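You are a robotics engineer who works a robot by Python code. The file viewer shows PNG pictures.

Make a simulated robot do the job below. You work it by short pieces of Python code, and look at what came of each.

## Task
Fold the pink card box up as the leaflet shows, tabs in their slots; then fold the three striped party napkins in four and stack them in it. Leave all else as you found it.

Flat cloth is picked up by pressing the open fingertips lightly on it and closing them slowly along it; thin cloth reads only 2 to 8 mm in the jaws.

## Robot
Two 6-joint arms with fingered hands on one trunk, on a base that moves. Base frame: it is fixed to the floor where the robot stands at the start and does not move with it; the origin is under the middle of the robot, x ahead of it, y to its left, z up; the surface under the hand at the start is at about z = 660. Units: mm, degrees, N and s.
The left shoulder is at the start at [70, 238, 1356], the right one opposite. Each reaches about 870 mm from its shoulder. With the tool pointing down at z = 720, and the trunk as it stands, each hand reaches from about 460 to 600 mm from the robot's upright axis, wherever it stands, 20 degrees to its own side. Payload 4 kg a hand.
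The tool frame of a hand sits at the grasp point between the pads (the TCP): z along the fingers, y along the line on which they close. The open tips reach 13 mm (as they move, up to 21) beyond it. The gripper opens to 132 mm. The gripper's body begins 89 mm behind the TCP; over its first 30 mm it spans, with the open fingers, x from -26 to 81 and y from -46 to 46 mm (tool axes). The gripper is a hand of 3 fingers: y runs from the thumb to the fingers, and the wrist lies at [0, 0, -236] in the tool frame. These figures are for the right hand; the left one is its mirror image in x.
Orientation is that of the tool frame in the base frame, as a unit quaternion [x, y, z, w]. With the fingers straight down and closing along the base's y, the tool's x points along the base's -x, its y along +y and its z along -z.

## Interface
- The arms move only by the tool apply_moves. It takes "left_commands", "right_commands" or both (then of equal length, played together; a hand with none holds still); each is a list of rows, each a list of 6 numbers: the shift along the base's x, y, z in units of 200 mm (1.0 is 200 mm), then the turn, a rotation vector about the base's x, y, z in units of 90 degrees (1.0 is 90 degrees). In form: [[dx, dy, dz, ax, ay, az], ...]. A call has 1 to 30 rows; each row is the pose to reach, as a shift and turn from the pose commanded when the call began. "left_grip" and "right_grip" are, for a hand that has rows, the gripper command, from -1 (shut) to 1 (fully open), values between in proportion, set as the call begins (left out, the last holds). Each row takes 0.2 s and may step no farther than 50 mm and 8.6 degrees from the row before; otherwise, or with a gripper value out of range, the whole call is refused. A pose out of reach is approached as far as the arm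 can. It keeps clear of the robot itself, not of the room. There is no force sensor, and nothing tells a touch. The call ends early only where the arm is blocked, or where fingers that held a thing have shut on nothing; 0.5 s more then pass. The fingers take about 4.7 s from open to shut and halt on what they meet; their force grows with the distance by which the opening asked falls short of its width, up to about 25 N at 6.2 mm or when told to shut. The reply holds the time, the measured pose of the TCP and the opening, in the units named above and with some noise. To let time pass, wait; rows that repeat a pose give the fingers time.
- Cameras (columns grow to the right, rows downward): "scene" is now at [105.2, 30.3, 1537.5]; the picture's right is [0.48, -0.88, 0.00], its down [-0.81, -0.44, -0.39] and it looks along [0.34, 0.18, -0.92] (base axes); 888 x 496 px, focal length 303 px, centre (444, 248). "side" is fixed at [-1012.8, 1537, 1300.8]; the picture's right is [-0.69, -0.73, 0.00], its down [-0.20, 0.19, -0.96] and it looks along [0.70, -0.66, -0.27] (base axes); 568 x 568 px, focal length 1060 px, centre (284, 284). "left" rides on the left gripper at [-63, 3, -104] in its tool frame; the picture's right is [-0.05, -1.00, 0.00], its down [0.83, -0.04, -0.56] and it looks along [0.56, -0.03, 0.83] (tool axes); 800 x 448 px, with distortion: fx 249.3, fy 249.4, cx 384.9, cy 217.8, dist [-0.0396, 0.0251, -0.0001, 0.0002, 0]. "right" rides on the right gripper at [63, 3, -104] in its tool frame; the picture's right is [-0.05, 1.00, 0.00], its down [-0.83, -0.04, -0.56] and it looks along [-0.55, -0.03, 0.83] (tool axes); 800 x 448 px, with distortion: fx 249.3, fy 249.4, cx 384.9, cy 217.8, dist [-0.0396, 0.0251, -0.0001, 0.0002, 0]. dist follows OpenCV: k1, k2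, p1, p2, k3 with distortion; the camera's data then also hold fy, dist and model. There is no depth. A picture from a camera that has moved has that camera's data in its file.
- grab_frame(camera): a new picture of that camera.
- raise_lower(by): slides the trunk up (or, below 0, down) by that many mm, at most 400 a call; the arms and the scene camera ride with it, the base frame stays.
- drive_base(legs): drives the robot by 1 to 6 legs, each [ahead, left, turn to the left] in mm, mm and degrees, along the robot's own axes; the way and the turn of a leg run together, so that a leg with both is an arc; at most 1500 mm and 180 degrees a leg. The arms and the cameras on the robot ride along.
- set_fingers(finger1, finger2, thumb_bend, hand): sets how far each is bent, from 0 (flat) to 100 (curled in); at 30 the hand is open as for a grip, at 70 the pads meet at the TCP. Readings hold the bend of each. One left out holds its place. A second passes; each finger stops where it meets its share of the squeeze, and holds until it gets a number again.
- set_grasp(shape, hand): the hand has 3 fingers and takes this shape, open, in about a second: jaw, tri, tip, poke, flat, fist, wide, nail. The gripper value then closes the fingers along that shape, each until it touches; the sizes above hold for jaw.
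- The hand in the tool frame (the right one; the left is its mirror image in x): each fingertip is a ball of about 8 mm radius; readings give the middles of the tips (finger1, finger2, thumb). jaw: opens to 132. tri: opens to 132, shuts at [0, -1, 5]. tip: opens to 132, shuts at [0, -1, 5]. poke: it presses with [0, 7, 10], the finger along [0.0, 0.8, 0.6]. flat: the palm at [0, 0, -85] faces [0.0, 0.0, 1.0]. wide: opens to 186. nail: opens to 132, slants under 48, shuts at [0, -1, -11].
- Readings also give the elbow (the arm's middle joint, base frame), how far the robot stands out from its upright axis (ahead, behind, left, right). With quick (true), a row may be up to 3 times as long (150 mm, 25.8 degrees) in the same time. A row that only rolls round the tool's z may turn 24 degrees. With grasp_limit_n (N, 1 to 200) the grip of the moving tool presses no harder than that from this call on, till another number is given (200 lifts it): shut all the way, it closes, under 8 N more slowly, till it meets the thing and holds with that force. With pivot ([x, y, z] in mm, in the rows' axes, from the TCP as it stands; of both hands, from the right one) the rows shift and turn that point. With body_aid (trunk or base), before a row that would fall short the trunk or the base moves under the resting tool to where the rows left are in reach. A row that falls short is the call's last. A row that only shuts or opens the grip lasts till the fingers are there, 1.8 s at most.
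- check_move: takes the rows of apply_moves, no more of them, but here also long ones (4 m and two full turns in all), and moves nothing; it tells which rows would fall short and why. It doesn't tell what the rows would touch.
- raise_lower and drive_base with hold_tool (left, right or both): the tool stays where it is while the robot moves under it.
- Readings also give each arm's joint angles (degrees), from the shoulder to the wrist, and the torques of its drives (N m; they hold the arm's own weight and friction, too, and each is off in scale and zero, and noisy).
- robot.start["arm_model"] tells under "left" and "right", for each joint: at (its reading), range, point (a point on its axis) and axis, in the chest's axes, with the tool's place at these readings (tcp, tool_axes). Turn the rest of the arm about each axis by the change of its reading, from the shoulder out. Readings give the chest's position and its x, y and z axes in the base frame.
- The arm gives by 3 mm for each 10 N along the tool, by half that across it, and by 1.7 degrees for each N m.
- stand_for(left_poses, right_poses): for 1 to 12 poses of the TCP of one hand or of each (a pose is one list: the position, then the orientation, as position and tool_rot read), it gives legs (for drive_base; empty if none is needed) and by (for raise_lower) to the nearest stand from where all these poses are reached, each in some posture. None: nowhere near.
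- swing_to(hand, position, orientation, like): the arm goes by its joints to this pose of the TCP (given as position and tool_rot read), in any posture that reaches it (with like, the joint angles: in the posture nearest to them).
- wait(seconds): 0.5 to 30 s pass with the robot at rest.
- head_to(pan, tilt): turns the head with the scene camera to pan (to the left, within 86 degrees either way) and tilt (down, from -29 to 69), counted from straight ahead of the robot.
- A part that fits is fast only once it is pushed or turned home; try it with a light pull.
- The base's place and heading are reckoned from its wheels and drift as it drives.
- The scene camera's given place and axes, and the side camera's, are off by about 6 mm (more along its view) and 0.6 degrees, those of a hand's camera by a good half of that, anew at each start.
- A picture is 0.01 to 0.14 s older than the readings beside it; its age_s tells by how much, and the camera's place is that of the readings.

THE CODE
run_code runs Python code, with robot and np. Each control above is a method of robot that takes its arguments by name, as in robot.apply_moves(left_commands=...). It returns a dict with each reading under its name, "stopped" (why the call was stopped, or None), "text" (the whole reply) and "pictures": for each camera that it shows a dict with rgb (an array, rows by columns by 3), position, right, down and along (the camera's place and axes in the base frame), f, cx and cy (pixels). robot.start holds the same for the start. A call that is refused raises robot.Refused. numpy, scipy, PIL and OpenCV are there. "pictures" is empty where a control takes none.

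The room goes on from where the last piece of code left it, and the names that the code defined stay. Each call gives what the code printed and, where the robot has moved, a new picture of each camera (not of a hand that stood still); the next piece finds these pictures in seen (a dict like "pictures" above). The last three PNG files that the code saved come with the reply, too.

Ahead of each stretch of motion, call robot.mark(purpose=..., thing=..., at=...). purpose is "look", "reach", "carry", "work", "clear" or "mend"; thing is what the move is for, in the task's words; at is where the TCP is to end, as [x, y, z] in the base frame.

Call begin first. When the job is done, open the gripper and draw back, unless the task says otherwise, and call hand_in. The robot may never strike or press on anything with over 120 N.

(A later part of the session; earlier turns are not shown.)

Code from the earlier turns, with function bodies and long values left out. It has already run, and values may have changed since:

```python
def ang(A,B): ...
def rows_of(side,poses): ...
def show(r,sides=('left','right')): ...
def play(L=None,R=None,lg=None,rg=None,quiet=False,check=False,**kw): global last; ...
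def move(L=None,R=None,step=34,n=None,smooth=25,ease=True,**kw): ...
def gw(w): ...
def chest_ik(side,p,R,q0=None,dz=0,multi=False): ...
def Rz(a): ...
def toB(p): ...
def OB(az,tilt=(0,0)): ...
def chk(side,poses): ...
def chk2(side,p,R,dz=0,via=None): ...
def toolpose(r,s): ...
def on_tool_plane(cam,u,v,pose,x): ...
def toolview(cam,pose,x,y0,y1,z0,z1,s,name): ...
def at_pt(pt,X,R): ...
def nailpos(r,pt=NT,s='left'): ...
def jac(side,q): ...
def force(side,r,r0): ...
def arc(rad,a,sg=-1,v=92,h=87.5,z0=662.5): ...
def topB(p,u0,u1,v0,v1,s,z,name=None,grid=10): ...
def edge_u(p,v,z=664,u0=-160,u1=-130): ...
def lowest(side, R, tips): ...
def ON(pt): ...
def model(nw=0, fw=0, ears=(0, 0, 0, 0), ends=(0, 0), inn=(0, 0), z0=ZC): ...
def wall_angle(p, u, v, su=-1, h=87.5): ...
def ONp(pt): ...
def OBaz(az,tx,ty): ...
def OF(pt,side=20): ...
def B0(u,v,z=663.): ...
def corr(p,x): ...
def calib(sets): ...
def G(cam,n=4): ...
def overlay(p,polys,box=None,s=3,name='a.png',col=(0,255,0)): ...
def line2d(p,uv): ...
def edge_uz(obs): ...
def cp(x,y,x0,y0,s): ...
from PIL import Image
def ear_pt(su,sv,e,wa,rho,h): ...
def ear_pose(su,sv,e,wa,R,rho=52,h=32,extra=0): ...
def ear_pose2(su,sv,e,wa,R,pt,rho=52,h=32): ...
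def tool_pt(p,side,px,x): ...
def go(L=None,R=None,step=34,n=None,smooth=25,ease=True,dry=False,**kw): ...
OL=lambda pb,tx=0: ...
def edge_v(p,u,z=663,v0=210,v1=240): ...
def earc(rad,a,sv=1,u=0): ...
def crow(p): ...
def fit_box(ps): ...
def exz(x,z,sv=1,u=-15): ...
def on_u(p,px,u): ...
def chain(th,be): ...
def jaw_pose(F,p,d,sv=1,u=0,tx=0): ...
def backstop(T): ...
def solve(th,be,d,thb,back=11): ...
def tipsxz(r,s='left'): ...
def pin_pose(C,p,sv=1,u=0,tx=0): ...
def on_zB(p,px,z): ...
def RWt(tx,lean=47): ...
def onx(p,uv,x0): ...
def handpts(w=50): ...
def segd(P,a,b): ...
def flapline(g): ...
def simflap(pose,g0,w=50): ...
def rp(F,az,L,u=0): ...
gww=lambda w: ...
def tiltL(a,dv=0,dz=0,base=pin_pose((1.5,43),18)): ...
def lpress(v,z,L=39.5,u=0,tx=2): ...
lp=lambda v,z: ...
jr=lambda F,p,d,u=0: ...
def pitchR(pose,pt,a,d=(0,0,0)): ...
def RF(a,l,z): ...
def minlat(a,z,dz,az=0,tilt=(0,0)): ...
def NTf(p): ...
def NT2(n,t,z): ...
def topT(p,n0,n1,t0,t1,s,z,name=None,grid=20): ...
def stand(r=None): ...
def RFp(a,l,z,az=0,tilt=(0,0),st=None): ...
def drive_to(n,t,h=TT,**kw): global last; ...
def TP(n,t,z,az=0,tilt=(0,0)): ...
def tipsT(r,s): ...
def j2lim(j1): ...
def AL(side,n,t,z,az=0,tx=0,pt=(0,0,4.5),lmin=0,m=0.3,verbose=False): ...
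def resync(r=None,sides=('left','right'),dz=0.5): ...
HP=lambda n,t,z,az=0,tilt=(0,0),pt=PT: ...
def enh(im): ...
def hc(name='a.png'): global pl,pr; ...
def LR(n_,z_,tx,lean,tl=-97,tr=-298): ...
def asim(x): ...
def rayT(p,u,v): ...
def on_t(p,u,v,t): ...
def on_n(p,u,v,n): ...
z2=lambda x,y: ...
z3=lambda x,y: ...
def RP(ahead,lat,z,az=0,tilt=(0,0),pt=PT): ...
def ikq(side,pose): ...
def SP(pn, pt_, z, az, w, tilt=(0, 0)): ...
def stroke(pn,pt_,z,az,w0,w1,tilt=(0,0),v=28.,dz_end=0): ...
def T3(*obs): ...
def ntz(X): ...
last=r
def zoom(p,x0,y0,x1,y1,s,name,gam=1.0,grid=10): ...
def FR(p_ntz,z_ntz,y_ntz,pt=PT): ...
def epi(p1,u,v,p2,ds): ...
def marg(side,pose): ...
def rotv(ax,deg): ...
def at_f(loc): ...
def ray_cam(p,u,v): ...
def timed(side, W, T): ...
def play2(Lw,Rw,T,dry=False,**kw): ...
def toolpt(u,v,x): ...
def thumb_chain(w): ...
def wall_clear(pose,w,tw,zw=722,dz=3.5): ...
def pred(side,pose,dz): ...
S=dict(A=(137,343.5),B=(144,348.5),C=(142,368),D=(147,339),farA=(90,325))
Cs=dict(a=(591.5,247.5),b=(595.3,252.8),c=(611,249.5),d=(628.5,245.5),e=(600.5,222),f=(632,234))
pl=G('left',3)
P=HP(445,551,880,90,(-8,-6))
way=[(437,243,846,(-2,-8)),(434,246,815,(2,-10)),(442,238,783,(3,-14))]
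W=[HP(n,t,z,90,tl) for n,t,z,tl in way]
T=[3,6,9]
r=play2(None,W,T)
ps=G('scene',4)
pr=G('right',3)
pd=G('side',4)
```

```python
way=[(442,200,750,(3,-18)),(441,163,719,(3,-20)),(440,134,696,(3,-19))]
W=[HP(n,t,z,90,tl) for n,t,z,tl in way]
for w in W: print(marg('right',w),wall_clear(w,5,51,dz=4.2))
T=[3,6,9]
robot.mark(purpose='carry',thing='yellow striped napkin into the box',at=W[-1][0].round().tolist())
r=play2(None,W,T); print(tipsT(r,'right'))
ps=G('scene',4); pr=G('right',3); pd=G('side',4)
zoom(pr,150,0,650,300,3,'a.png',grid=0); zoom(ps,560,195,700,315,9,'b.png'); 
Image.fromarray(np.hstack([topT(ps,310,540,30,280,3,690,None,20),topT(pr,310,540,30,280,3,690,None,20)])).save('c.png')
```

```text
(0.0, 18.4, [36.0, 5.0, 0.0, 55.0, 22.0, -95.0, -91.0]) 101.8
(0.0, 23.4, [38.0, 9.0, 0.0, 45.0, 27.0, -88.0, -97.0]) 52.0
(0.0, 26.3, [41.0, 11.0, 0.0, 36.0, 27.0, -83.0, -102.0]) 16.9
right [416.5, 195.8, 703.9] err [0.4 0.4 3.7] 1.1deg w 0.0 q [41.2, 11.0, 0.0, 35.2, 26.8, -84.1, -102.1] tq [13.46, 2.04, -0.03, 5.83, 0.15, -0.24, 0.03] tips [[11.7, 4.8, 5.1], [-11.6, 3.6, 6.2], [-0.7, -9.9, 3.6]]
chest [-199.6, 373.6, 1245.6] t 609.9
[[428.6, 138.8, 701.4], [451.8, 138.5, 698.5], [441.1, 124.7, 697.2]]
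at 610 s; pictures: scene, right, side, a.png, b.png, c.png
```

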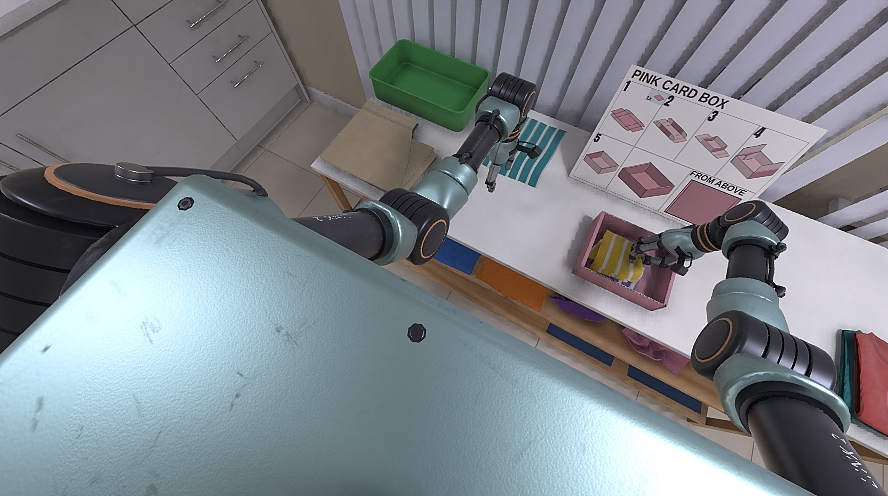

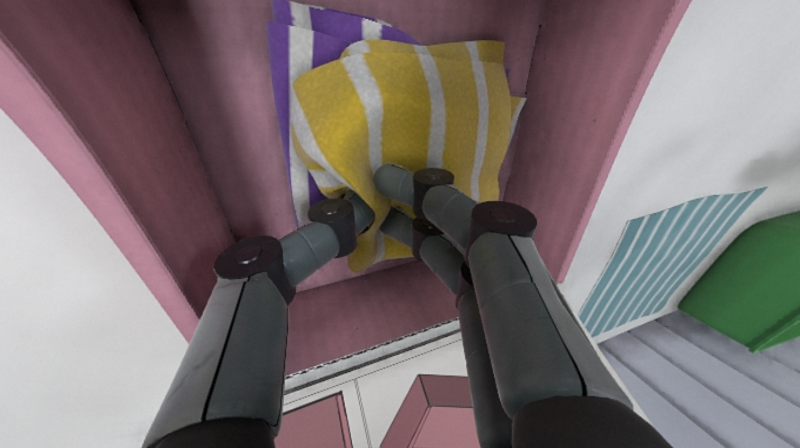

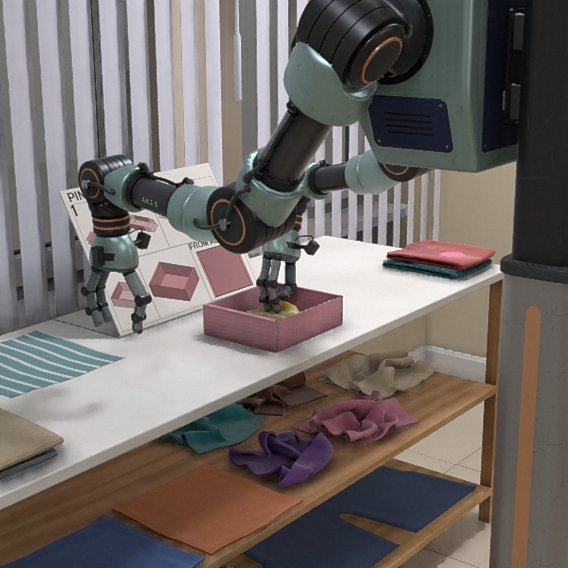

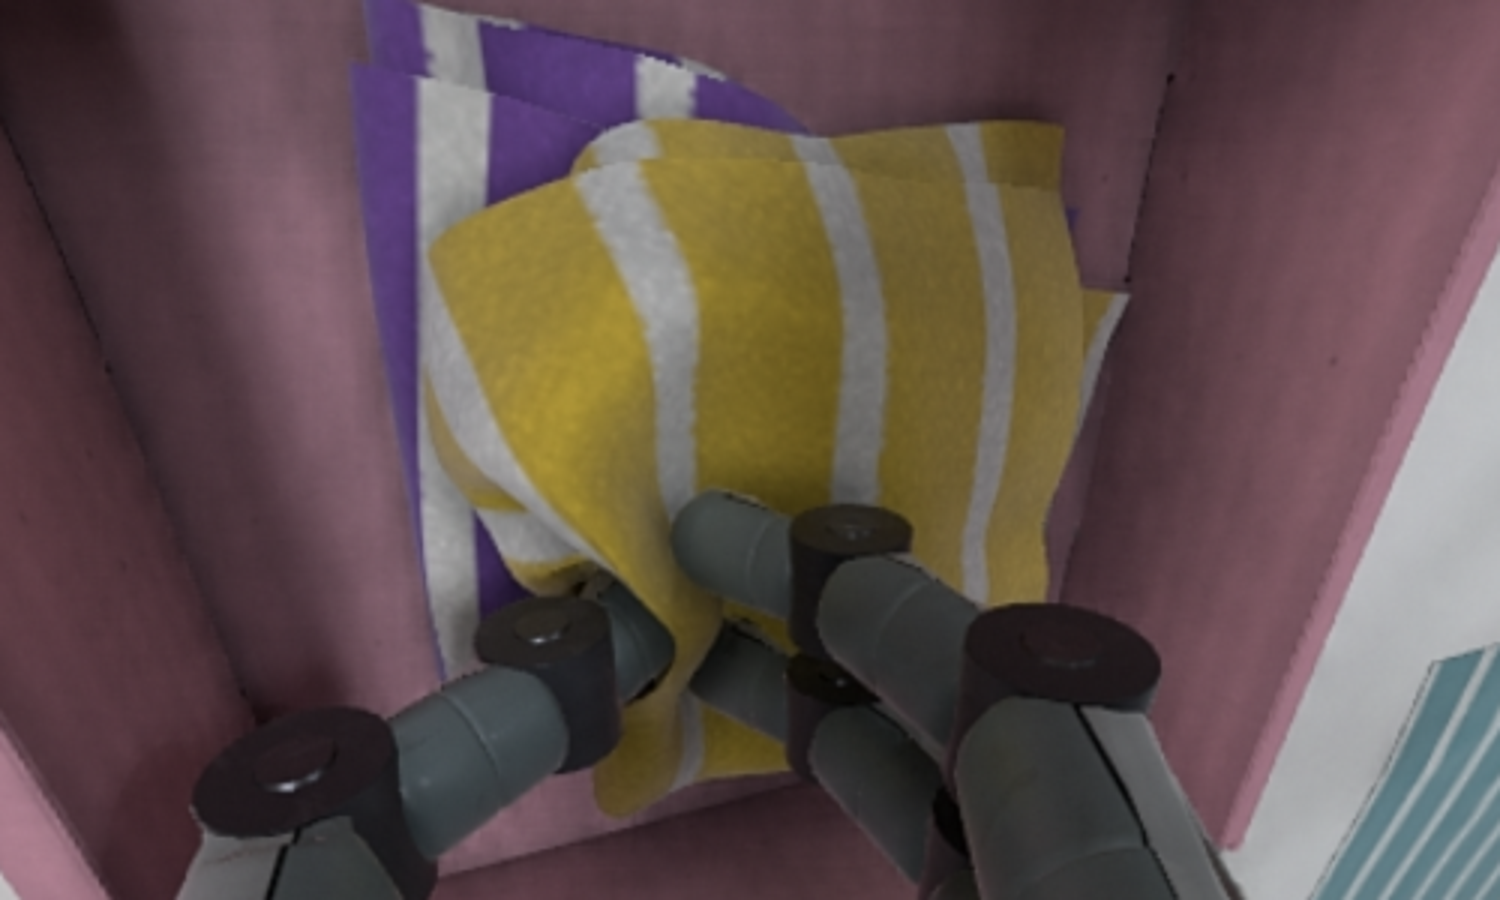

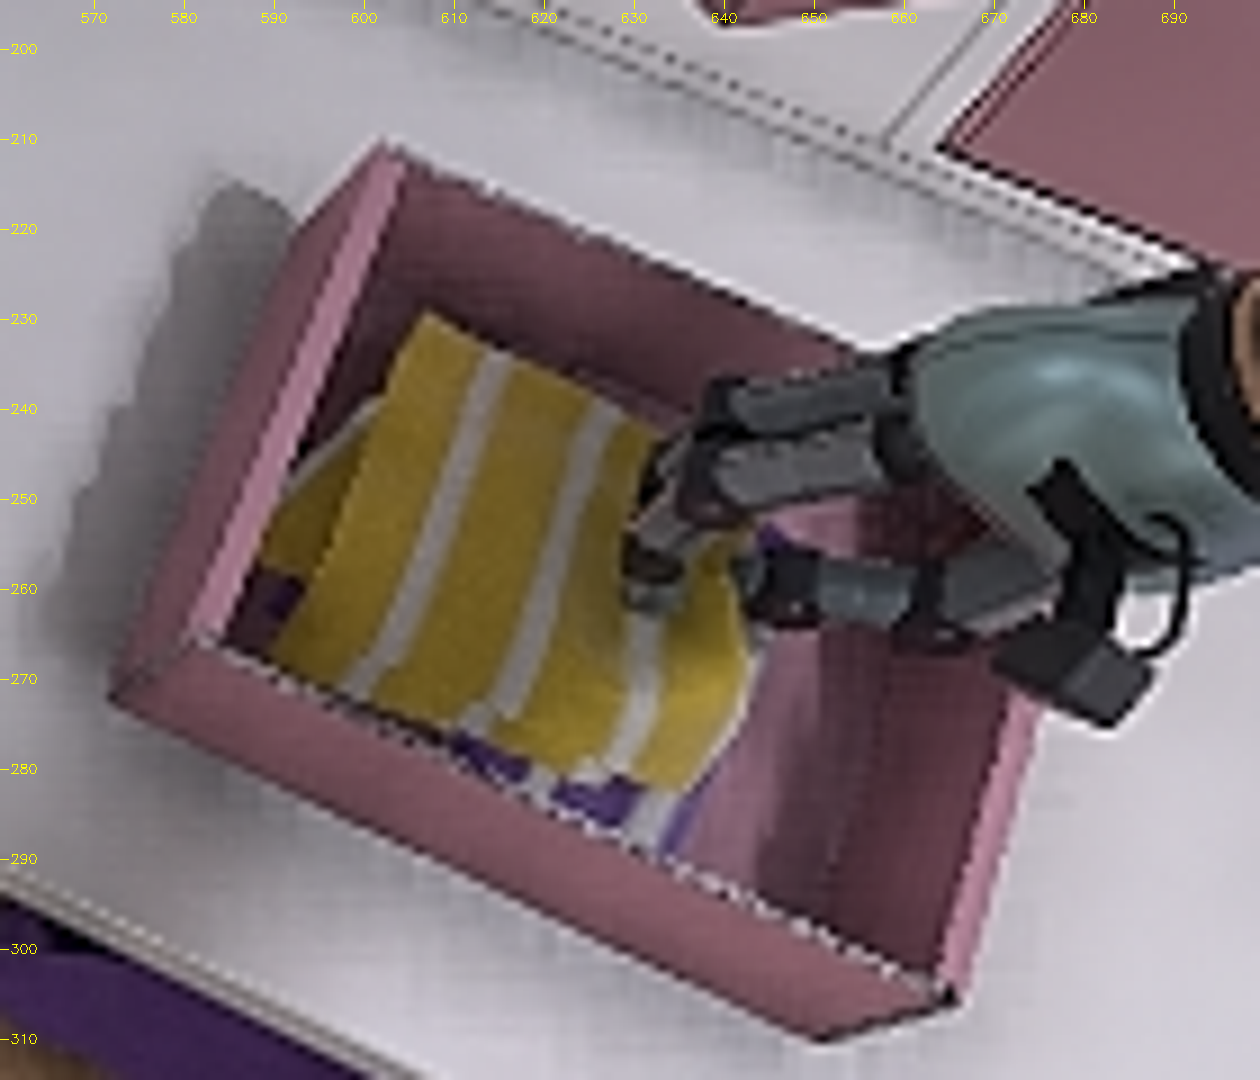

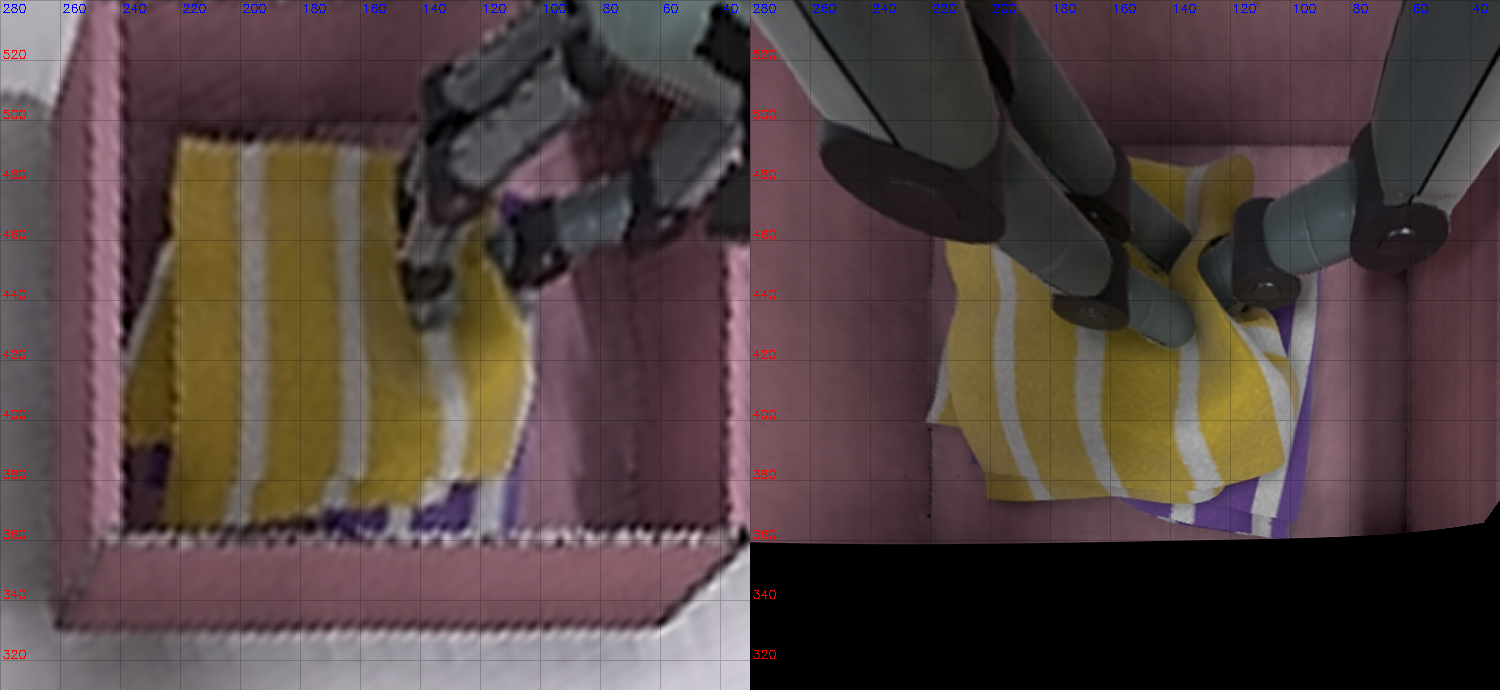

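```python
import linecache,re
ks=sorted([k for k in linecache.cache if re.match(r'code\d+$',k)],key=lambda k:int(k[4:]))
print(ks[-3:],len(ks))
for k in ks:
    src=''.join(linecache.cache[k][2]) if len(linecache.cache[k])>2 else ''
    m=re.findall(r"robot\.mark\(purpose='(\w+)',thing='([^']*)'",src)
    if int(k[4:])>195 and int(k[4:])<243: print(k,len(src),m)
```

```text
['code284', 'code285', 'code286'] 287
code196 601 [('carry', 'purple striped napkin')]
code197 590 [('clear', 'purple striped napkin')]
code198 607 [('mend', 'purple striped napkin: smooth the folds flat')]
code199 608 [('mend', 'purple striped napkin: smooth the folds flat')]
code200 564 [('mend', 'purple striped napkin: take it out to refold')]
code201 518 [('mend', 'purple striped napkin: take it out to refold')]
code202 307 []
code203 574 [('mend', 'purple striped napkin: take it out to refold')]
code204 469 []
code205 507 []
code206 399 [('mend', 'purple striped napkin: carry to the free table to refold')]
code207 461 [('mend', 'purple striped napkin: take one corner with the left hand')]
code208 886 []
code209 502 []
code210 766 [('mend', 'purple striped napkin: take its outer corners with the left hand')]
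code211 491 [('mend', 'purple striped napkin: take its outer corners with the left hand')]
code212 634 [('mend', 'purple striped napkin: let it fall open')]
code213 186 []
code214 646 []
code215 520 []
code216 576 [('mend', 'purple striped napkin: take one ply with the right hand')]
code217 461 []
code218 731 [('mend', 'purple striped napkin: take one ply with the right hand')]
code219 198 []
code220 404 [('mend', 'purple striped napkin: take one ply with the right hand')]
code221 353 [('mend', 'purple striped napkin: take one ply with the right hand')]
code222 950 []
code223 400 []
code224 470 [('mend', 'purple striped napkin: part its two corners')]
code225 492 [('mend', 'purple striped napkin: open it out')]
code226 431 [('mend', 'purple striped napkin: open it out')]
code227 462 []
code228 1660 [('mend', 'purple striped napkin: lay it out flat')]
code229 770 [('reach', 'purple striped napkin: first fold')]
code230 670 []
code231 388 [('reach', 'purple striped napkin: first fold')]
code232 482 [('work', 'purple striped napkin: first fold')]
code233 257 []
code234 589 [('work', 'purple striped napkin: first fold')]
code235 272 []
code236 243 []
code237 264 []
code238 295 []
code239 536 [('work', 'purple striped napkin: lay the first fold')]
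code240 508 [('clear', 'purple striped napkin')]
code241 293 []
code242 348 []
at 610 s; pictures: none, as the robot has not moved
```

```python
import linecache
ps=G('scene',4); pside=G('side',4); pr=G('right',3)
Image.fromarray(ps['rgb']).resize((1776,992),Image.BICUBIC).save('a.png')
Image.fromarray(pr['rgb']).resize((1600,896),Image.BICUBIC).save('b.png')
zoom(pside,100,170,400,460,4,'c.png')
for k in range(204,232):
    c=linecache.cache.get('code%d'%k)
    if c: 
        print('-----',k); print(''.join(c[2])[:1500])
```

```text
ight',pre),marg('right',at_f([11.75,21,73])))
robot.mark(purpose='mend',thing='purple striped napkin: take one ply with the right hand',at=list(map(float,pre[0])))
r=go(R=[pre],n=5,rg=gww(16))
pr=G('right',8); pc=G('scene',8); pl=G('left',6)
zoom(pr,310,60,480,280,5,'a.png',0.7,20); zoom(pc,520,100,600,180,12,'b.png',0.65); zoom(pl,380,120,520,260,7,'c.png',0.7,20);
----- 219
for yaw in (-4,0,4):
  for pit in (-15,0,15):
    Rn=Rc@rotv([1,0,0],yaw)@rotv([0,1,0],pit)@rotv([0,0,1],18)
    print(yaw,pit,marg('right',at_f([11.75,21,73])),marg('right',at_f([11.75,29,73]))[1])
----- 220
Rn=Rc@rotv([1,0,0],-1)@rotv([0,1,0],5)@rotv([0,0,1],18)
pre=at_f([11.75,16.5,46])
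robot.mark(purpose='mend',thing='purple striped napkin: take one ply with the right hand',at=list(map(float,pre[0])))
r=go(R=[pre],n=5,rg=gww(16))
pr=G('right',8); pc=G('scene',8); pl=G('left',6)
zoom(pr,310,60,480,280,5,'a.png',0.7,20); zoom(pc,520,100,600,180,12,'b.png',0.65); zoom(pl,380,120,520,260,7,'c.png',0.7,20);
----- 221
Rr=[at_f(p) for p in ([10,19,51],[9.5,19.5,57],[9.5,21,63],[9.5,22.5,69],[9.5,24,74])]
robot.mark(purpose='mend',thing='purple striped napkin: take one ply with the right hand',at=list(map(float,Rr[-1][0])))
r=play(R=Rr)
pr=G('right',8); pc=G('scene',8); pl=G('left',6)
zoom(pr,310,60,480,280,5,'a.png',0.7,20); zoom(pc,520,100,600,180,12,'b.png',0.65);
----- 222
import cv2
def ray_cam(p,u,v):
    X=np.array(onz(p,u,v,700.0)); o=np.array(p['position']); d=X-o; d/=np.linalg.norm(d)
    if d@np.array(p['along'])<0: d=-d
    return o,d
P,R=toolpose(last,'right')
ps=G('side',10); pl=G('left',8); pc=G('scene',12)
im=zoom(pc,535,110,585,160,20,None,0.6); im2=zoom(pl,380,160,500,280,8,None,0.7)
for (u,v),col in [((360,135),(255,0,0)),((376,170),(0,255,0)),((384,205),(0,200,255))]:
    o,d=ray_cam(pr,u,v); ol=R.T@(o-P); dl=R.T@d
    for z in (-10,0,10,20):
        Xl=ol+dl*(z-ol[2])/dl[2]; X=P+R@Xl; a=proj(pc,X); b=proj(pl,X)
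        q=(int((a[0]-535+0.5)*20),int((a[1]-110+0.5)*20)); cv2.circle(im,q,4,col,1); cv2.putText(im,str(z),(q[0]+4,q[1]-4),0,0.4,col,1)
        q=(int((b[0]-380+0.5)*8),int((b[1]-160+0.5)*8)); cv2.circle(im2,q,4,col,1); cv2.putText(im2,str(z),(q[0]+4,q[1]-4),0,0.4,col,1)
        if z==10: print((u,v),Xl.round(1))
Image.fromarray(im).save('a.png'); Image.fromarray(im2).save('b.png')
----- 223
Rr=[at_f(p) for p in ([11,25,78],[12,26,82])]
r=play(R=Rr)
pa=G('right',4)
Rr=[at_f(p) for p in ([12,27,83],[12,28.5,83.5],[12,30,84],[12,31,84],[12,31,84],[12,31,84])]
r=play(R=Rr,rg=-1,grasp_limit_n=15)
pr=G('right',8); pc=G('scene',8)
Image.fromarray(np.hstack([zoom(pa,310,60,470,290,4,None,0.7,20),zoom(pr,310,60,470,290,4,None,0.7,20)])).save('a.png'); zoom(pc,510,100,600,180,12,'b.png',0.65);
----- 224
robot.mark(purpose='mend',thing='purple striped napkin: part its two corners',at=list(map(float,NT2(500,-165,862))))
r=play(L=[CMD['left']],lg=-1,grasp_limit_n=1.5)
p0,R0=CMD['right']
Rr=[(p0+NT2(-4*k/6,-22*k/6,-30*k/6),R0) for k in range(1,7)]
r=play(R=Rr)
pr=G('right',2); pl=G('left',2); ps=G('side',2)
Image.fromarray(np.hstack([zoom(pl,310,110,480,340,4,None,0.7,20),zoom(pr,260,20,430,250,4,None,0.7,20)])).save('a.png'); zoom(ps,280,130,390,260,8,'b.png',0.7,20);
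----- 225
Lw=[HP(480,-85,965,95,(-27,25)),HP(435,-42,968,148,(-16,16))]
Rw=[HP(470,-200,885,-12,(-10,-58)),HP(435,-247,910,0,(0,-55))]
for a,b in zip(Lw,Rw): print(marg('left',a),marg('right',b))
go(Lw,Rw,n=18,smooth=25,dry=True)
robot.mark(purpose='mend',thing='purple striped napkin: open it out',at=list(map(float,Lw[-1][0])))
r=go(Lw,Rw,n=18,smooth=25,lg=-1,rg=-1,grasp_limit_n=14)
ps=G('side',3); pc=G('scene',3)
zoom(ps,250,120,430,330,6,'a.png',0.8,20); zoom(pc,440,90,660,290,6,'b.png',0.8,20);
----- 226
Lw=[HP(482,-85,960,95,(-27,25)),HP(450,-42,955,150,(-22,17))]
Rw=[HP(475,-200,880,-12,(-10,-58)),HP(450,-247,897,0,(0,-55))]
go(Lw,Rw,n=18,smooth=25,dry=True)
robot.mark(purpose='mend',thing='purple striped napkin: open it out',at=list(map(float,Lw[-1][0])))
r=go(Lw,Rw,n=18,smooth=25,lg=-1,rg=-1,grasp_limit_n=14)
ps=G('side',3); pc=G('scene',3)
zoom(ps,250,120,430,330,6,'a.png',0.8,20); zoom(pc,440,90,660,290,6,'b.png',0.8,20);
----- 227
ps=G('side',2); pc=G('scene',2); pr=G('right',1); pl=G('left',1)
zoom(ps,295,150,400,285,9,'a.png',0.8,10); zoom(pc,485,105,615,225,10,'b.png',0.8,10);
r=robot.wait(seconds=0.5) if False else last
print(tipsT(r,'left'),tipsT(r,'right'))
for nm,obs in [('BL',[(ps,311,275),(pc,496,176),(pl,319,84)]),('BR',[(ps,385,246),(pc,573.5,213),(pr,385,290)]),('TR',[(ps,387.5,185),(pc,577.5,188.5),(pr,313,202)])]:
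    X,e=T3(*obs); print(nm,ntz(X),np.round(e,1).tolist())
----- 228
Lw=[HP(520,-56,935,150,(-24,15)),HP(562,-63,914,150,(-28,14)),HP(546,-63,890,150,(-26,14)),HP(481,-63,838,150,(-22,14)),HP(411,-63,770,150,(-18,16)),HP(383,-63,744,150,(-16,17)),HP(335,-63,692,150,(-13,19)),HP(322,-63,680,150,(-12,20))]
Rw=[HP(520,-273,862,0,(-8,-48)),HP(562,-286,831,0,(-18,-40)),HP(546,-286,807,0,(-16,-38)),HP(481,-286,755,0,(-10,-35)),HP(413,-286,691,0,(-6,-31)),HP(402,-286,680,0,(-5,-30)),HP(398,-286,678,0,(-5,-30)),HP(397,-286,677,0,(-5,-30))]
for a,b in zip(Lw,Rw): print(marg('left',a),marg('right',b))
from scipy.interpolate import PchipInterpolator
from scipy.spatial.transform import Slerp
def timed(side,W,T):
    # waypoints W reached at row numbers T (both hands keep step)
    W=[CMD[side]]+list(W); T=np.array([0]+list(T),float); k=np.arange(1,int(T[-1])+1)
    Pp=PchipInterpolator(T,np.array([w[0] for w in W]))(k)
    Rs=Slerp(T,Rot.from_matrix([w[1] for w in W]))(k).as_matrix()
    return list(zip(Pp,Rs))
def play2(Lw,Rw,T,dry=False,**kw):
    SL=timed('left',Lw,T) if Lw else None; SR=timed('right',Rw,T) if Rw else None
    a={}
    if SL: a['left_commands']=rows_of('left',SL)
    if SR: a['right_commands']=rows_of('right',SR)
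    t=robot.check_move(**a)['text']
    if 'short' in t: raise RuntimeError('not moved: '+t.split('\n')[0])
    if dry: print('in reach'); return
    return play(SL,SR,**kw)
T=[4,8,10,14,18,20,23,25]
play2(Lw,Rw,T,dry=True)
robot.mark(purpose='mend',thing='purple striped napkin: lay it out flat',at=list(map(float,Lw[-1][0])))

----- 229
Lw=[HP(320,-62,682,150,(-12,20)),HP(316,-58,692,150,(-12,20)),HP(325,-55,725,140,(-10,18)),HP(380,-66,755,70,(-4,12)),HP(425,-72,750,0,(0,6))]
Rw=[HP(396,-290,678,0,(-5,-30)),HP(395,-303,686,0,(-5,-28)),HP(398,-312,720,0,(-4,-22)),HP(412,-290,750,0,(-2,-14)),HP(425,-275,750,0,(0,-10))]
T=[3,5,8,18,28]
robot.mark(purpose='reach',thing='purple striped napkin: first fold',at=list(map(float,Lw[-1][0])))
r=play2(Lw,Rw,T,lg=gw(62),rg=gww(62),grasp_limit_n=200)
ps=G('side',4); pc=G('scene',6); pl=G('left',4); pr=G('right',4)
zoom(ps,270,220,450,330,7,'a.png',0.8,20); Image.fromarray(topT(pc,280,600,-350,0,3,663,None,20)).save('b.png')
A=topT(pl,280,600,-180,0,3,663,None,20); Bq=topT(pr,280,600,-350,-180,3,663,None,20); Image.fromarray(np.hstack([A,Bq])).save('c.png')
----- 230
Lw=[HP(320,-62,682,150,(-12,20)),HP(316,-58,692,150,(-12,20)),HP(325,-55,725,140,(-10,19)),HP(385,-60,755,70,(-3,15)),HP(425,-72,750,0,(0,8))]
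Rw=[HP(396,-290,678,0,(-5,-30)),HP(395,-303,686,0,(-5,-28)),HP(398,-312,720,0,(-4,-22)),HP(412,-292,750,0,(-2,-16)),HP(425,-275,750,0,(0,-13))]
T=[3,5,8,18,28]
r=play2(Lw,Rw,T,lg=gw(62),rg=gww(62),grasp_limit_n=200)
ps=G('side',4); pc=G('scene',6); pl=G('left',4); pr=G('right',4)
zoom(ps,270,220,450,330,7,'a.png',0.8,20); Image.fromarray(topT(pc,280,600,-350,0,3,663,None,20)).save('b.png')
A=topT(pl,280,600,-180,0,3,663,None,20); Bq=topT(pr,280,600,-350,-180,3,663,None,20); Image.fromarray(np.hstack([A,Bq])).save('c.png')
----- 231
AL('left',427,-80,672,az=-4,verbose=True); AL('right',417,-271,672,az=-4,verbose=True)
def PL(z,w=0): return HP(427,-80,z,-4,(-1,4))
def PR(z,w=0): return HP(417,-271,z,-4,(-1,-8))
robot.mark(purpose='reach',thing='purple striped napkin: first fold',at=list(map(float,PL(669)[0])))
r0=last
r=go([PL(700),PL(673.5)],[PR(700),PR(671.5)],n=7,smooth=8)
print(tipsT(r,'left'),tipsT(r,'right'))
at 610 s; pictures: a.png, b.png, c.png
```

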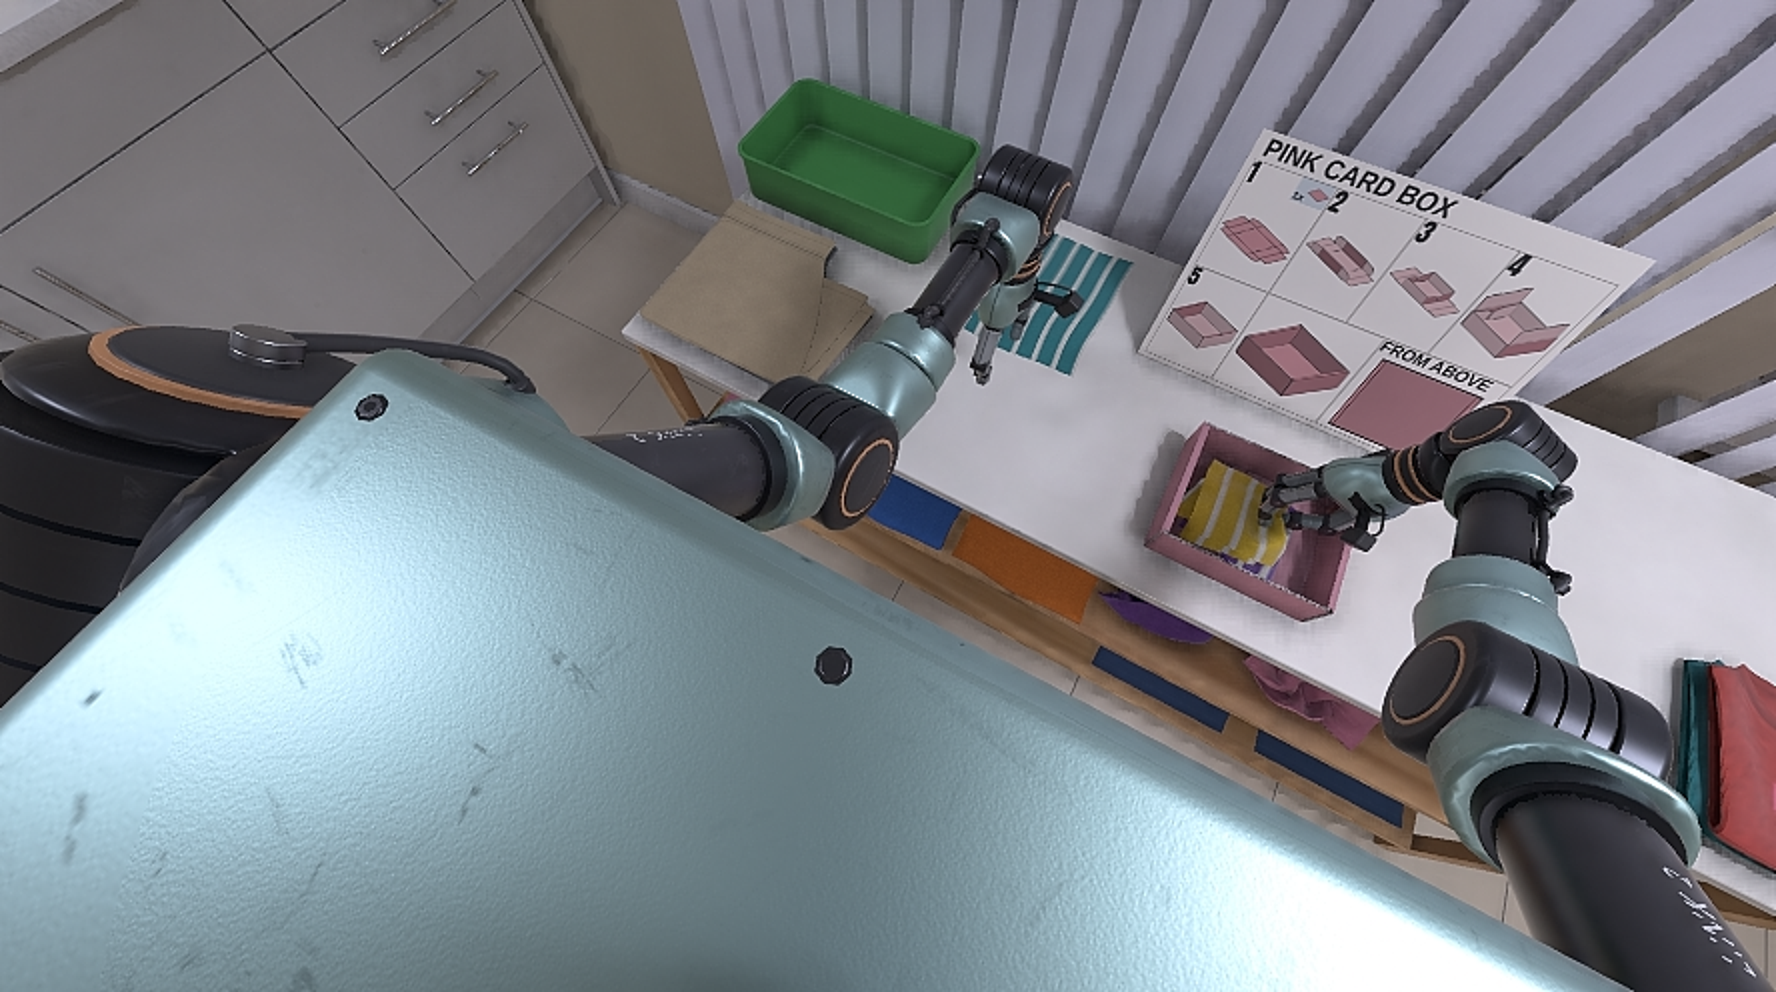

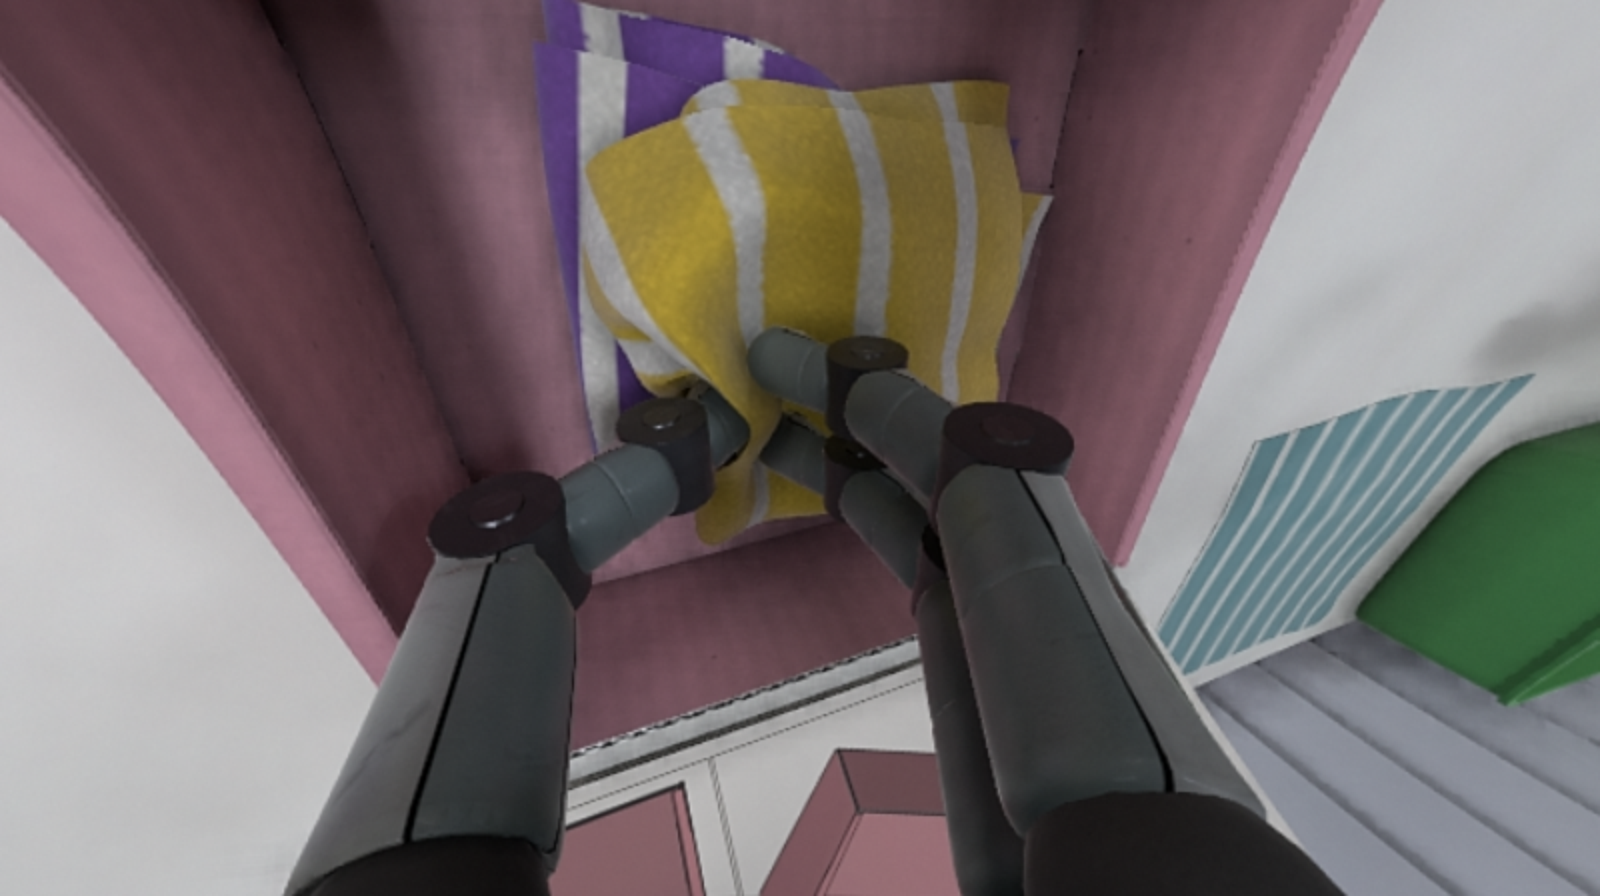

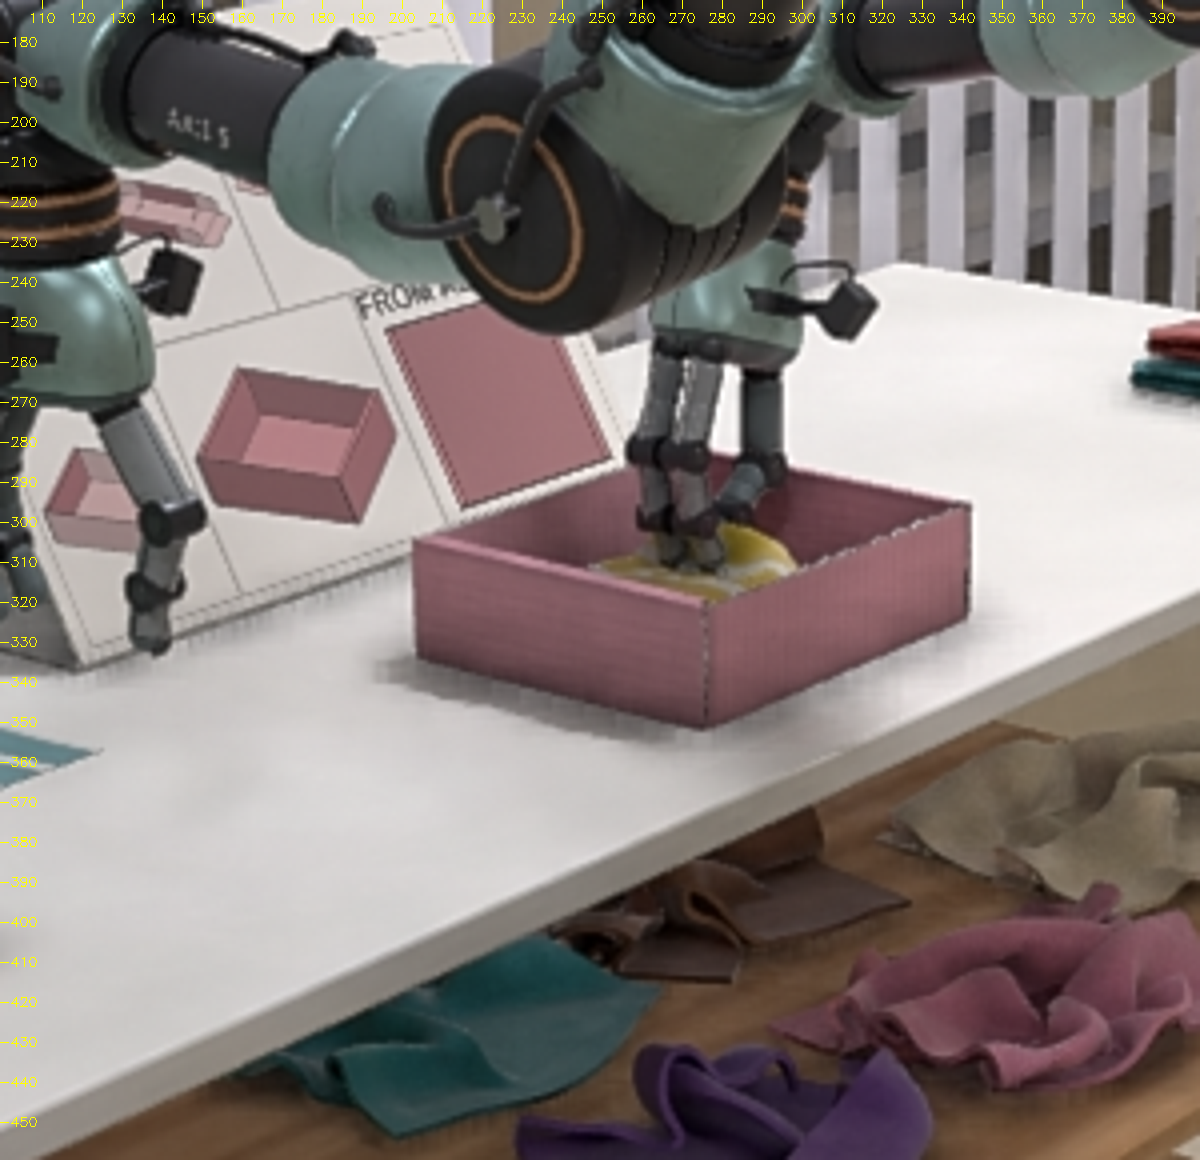

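```python
print(last['right_joint angles'],last['left_joint angles'],last['chest position'])
for z_ in (960,1000,1040):
  for ty in (-20,-35,-50):
    for tx in (0,-10):
      print('R',z_,ty,tx,marg('right',HP(410,365,z_,0,(tx,ty))))
for z_ in (830,870,910):
  for ty in (60,75,90):
      print('L',z_,ty,marg('left',HP(395,395,z_,0,(0,ty))),marg('left',HP(395,450,z_,0,(0,ty))))
print([ (j['range']) for j in robot.start['arm_model']['left']['joints']] if 'joints' in robot.start['arm_model']['left'] else robot.start['arm_model']['left'].keys())
```

```text
[41.2, 11.0, 0.0, 35.2, 26.8, -84.1, -102.1] [34.2, -11.3, 0.0, 62.4, -6.3, -95.7, 6.3] [-199.6, 373.6, 1245.6]
R 960 -20 0 (36.8, -3.8, [38.0, -18.0, 0.0, 83.0, 6.0, -115.0, 15.0])
R 960 -20 -10 (10.1, -10.9, [30.0, -23.0, 0.0, 98.0, -2.0, -115.0, 9.0])
R 960 -35 0 (9.7, 4.2, [35.0, -9.0, 0.0, 88.0, 31.0, -115.0, 21.0])
R 960 -35 -10 (0.0, -0.4, [29.0, -12.0, 0.0, 99.0, 25.0, -112.0, 18.0])
R 960 -50 0 (0.0, 10.2, [31.0, -2.0, 0.0, 88.0, 51.0, -108.0, 24.0])
R 960 -50 -10 (0.0, 7.8, [25.0, -3.0, 0.0, 97.0, 48.0, -102.0, 21.0])
R 1000 -20 0 (59.7, -2.2, [42.0, -18.0, 0.0, 81.0, 8.0, -115.0, 17.0])
R 1000 -20 -10 (34.0, -10.0, [33.0, -23.0, 0.0, 98.0, -1.0, -115.0, 11.0])
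R 1000 -35 0 (30.0, 5.9, [38.0, -9.0, 0.0, 88.0, 34.0, -115.0, 24.0])
R 1000 -35 -10 (8.6, 0.9, [32.0, -12.0, 0.0, 101.0, 27.0, -115.0, 21.0])
R 1000 -50 0 (0.0, 11.3, [35.0, -2.0, 0.0, 90.0, 53.0, -111.0, 28.0])
R 1000 -50 -10 (0.0, 8.6, [29.0, -3.0, 0.0, 100.0, 49.0, -106.0, 26.0])
R 1040 -20 0 (80.4, -0.7, [49.0, -17.0, 0.0, 75.0, 11.0, -115.0, 19.0])
R 1040 -20 -10 (56.8, -8.7, [37.0, -23.0, 0.0, 96.0, -0.0, -115.0, 12.0])
R 1040 -35 0 (48.5, 8.0, [41.0, -8.0, 0.0, 88.0, 38.0, -115.0, 27.0])
R 1040 -35 -10 (28.1, 3.4, [36.0, -10.0, 0.0, 100.0, 31.0, -115.0, 24.0])
R 1040 -50 0 (0.0, 12.5, [38.0, -2.0, 0.0, 92.0, 55.0, -114.0, 33.0])
R 1040 -50 -10 (0.0, 9.9, [33.0, -3.0, 0.0, 101.0, 50.0, -109.0, 31.0])
L 830 60 (0.0, 5.4, [24.0, -5.0, 0.0, 69.0, 56.0, -90.0, 3.0]) (0.0, 12.2, [24.0, 2.0, 0.0, 69.0, 62.0, -93.0, 2.0])
L 830 75 (0.0, 9.0, [26.0, -2.0, 0.0, 55.0, 74.0, -88.0, -9.0]) (0.0, 15.1, [26.0, 4.0, 0.0, 55.0, 79.0, -91.0, -10.0])
L 830 90 (0.0, 12.6, [34.0, -1.0, 0.0, 30.0, 89.0, -90.0, -26.0]) (0.0, 18.2, [36.0, 4.0, 0.0, 27.0, 92.0, -95.0, -28.0])
L 870 60 (0.0, 5.0, [24.0, -5.0, 0.0, 76.0, 56.0, -94.0, 9.0]) (0.0, 12.4, [24.0, 2.0, 0.0, 76.0, 63.0, -96.0, 8.0])
L 870 75 (0.0, 8.5, [24.0, -2.0, 0.0, 65.0, 73.0, -90.0, -1.0]) (0.0, 15.1, [24.0, 5.0, 0.0, 65.0, 79.0, -92.0, -2.0])
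L 870 90 (0.0, 10.4, [28.0, -1.0, 0.0, 48.0, 89.0, -90.0, -14.0]) (0.0, 16.3, [28.0, 5.0, 0.0, 47.0, 94.0, -94.0, -15.0])
L 910 60 (0.0, 4.9, [25.0, -6.0, 0.0, 81.0, 56.0, -98.0, 14.0]) (0.0, 12.8, [25.0, 2.0, 0.0, 82.0, 64.0, -99.0, 14.0])
L 910 75 (0.0, 8.2, [24.0, -2.0, 0.0, 73.0, 73.0, -92.0, 6.0]) (0.0, 15.4, [24.0, 5.0, 0.0, 72.0, 80.0, -94.0, 6.0])
L 910 90 (0.0, 9.7, [25.0, -1.0, 0.0, 60.0, 89.0, -90.0, -5.0]) (0.0, 16.0, [25.0, 5.0, 0.0, 59.0, 95.0, -94.0, -6.0])
dict_keys(['at', 'range', 'point', 'axis', 'slides', 'tcp', 'tool_axes'])
at 610 s; pictures: none, as the robot has not moved
```

```python
way=[(441,162,720,(3,-20)),(442,197,753,(3,-18)),(442,230,790,(2,-14)),(438,240,846,(-2,-10)),(436,250,893,(-8,-14))]
W=[HP(n,t,z,90,tl) for n,t,z,tl in way]
for w in W: print(marg('right',w))
T=[3,6,9,12,15]
play2(None,W,T,dry=True)
robot.mark(purpose='mend',thing='yellow striped napkin: take it out to refold',at=W[-1][0].round().tolist())
r=play2(None,W,T); print(tipsT(r,'right'))
ps=G('scene',4); pr=G('right',3); pd=G('side',4)
zoom(pr,150,0,650,300,3,'a.png',grid=0); zoom(ps,550,170,700,310,8,'b.png'); zoom(pd,180,190,360,370,6,'c.png',gam=0.8);
```

```text
(0.0, 23.5, [38.0, 9.0, 0.0, 45.0, 27.0, -88.0, -97.0])
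(0.0, 18.8, [36.0, 5.0, 0.0, 56.0, 22.0, -95.0, -91.0])
(0.0, 13.0, [35.0, -0.0, 0.0, 65.0, 14.0, -101.0, -86.0])
(0.0, 8.5, [33.0, -4.0, 0.0, 79.0, 7.0, -109.0, -85.0])
(0.0, 8.1, [31.0, -4.0, 0.0, 90.0, 11.0, -112.0, -83.0])
in reach
right [393.7, 310.2, 902.0] err [-0.6  0.4  4.7] 1.2deg w 0.0 q [31.9, -3.8, 0.0, 90.1, 11.5, -113.8, -82.4] tq [12.93, -0.41, -0.07, 5.72, 0.11, 0.06, -0.08] tips [[11.7, 4.8, 5.1], [-11.6, 3.6, 6.2], [-0.7, -9.9, 3.6]]
chest [-199.9, 373.9, 1245.6] t 613.3
[[423.7, 255.4, 896.9], [447.0, 254.3, 898.3], [436.1, 240.6, 896.2]]
at 614 s; pictures: scene, right, side, a.png, b.png, c.png
```

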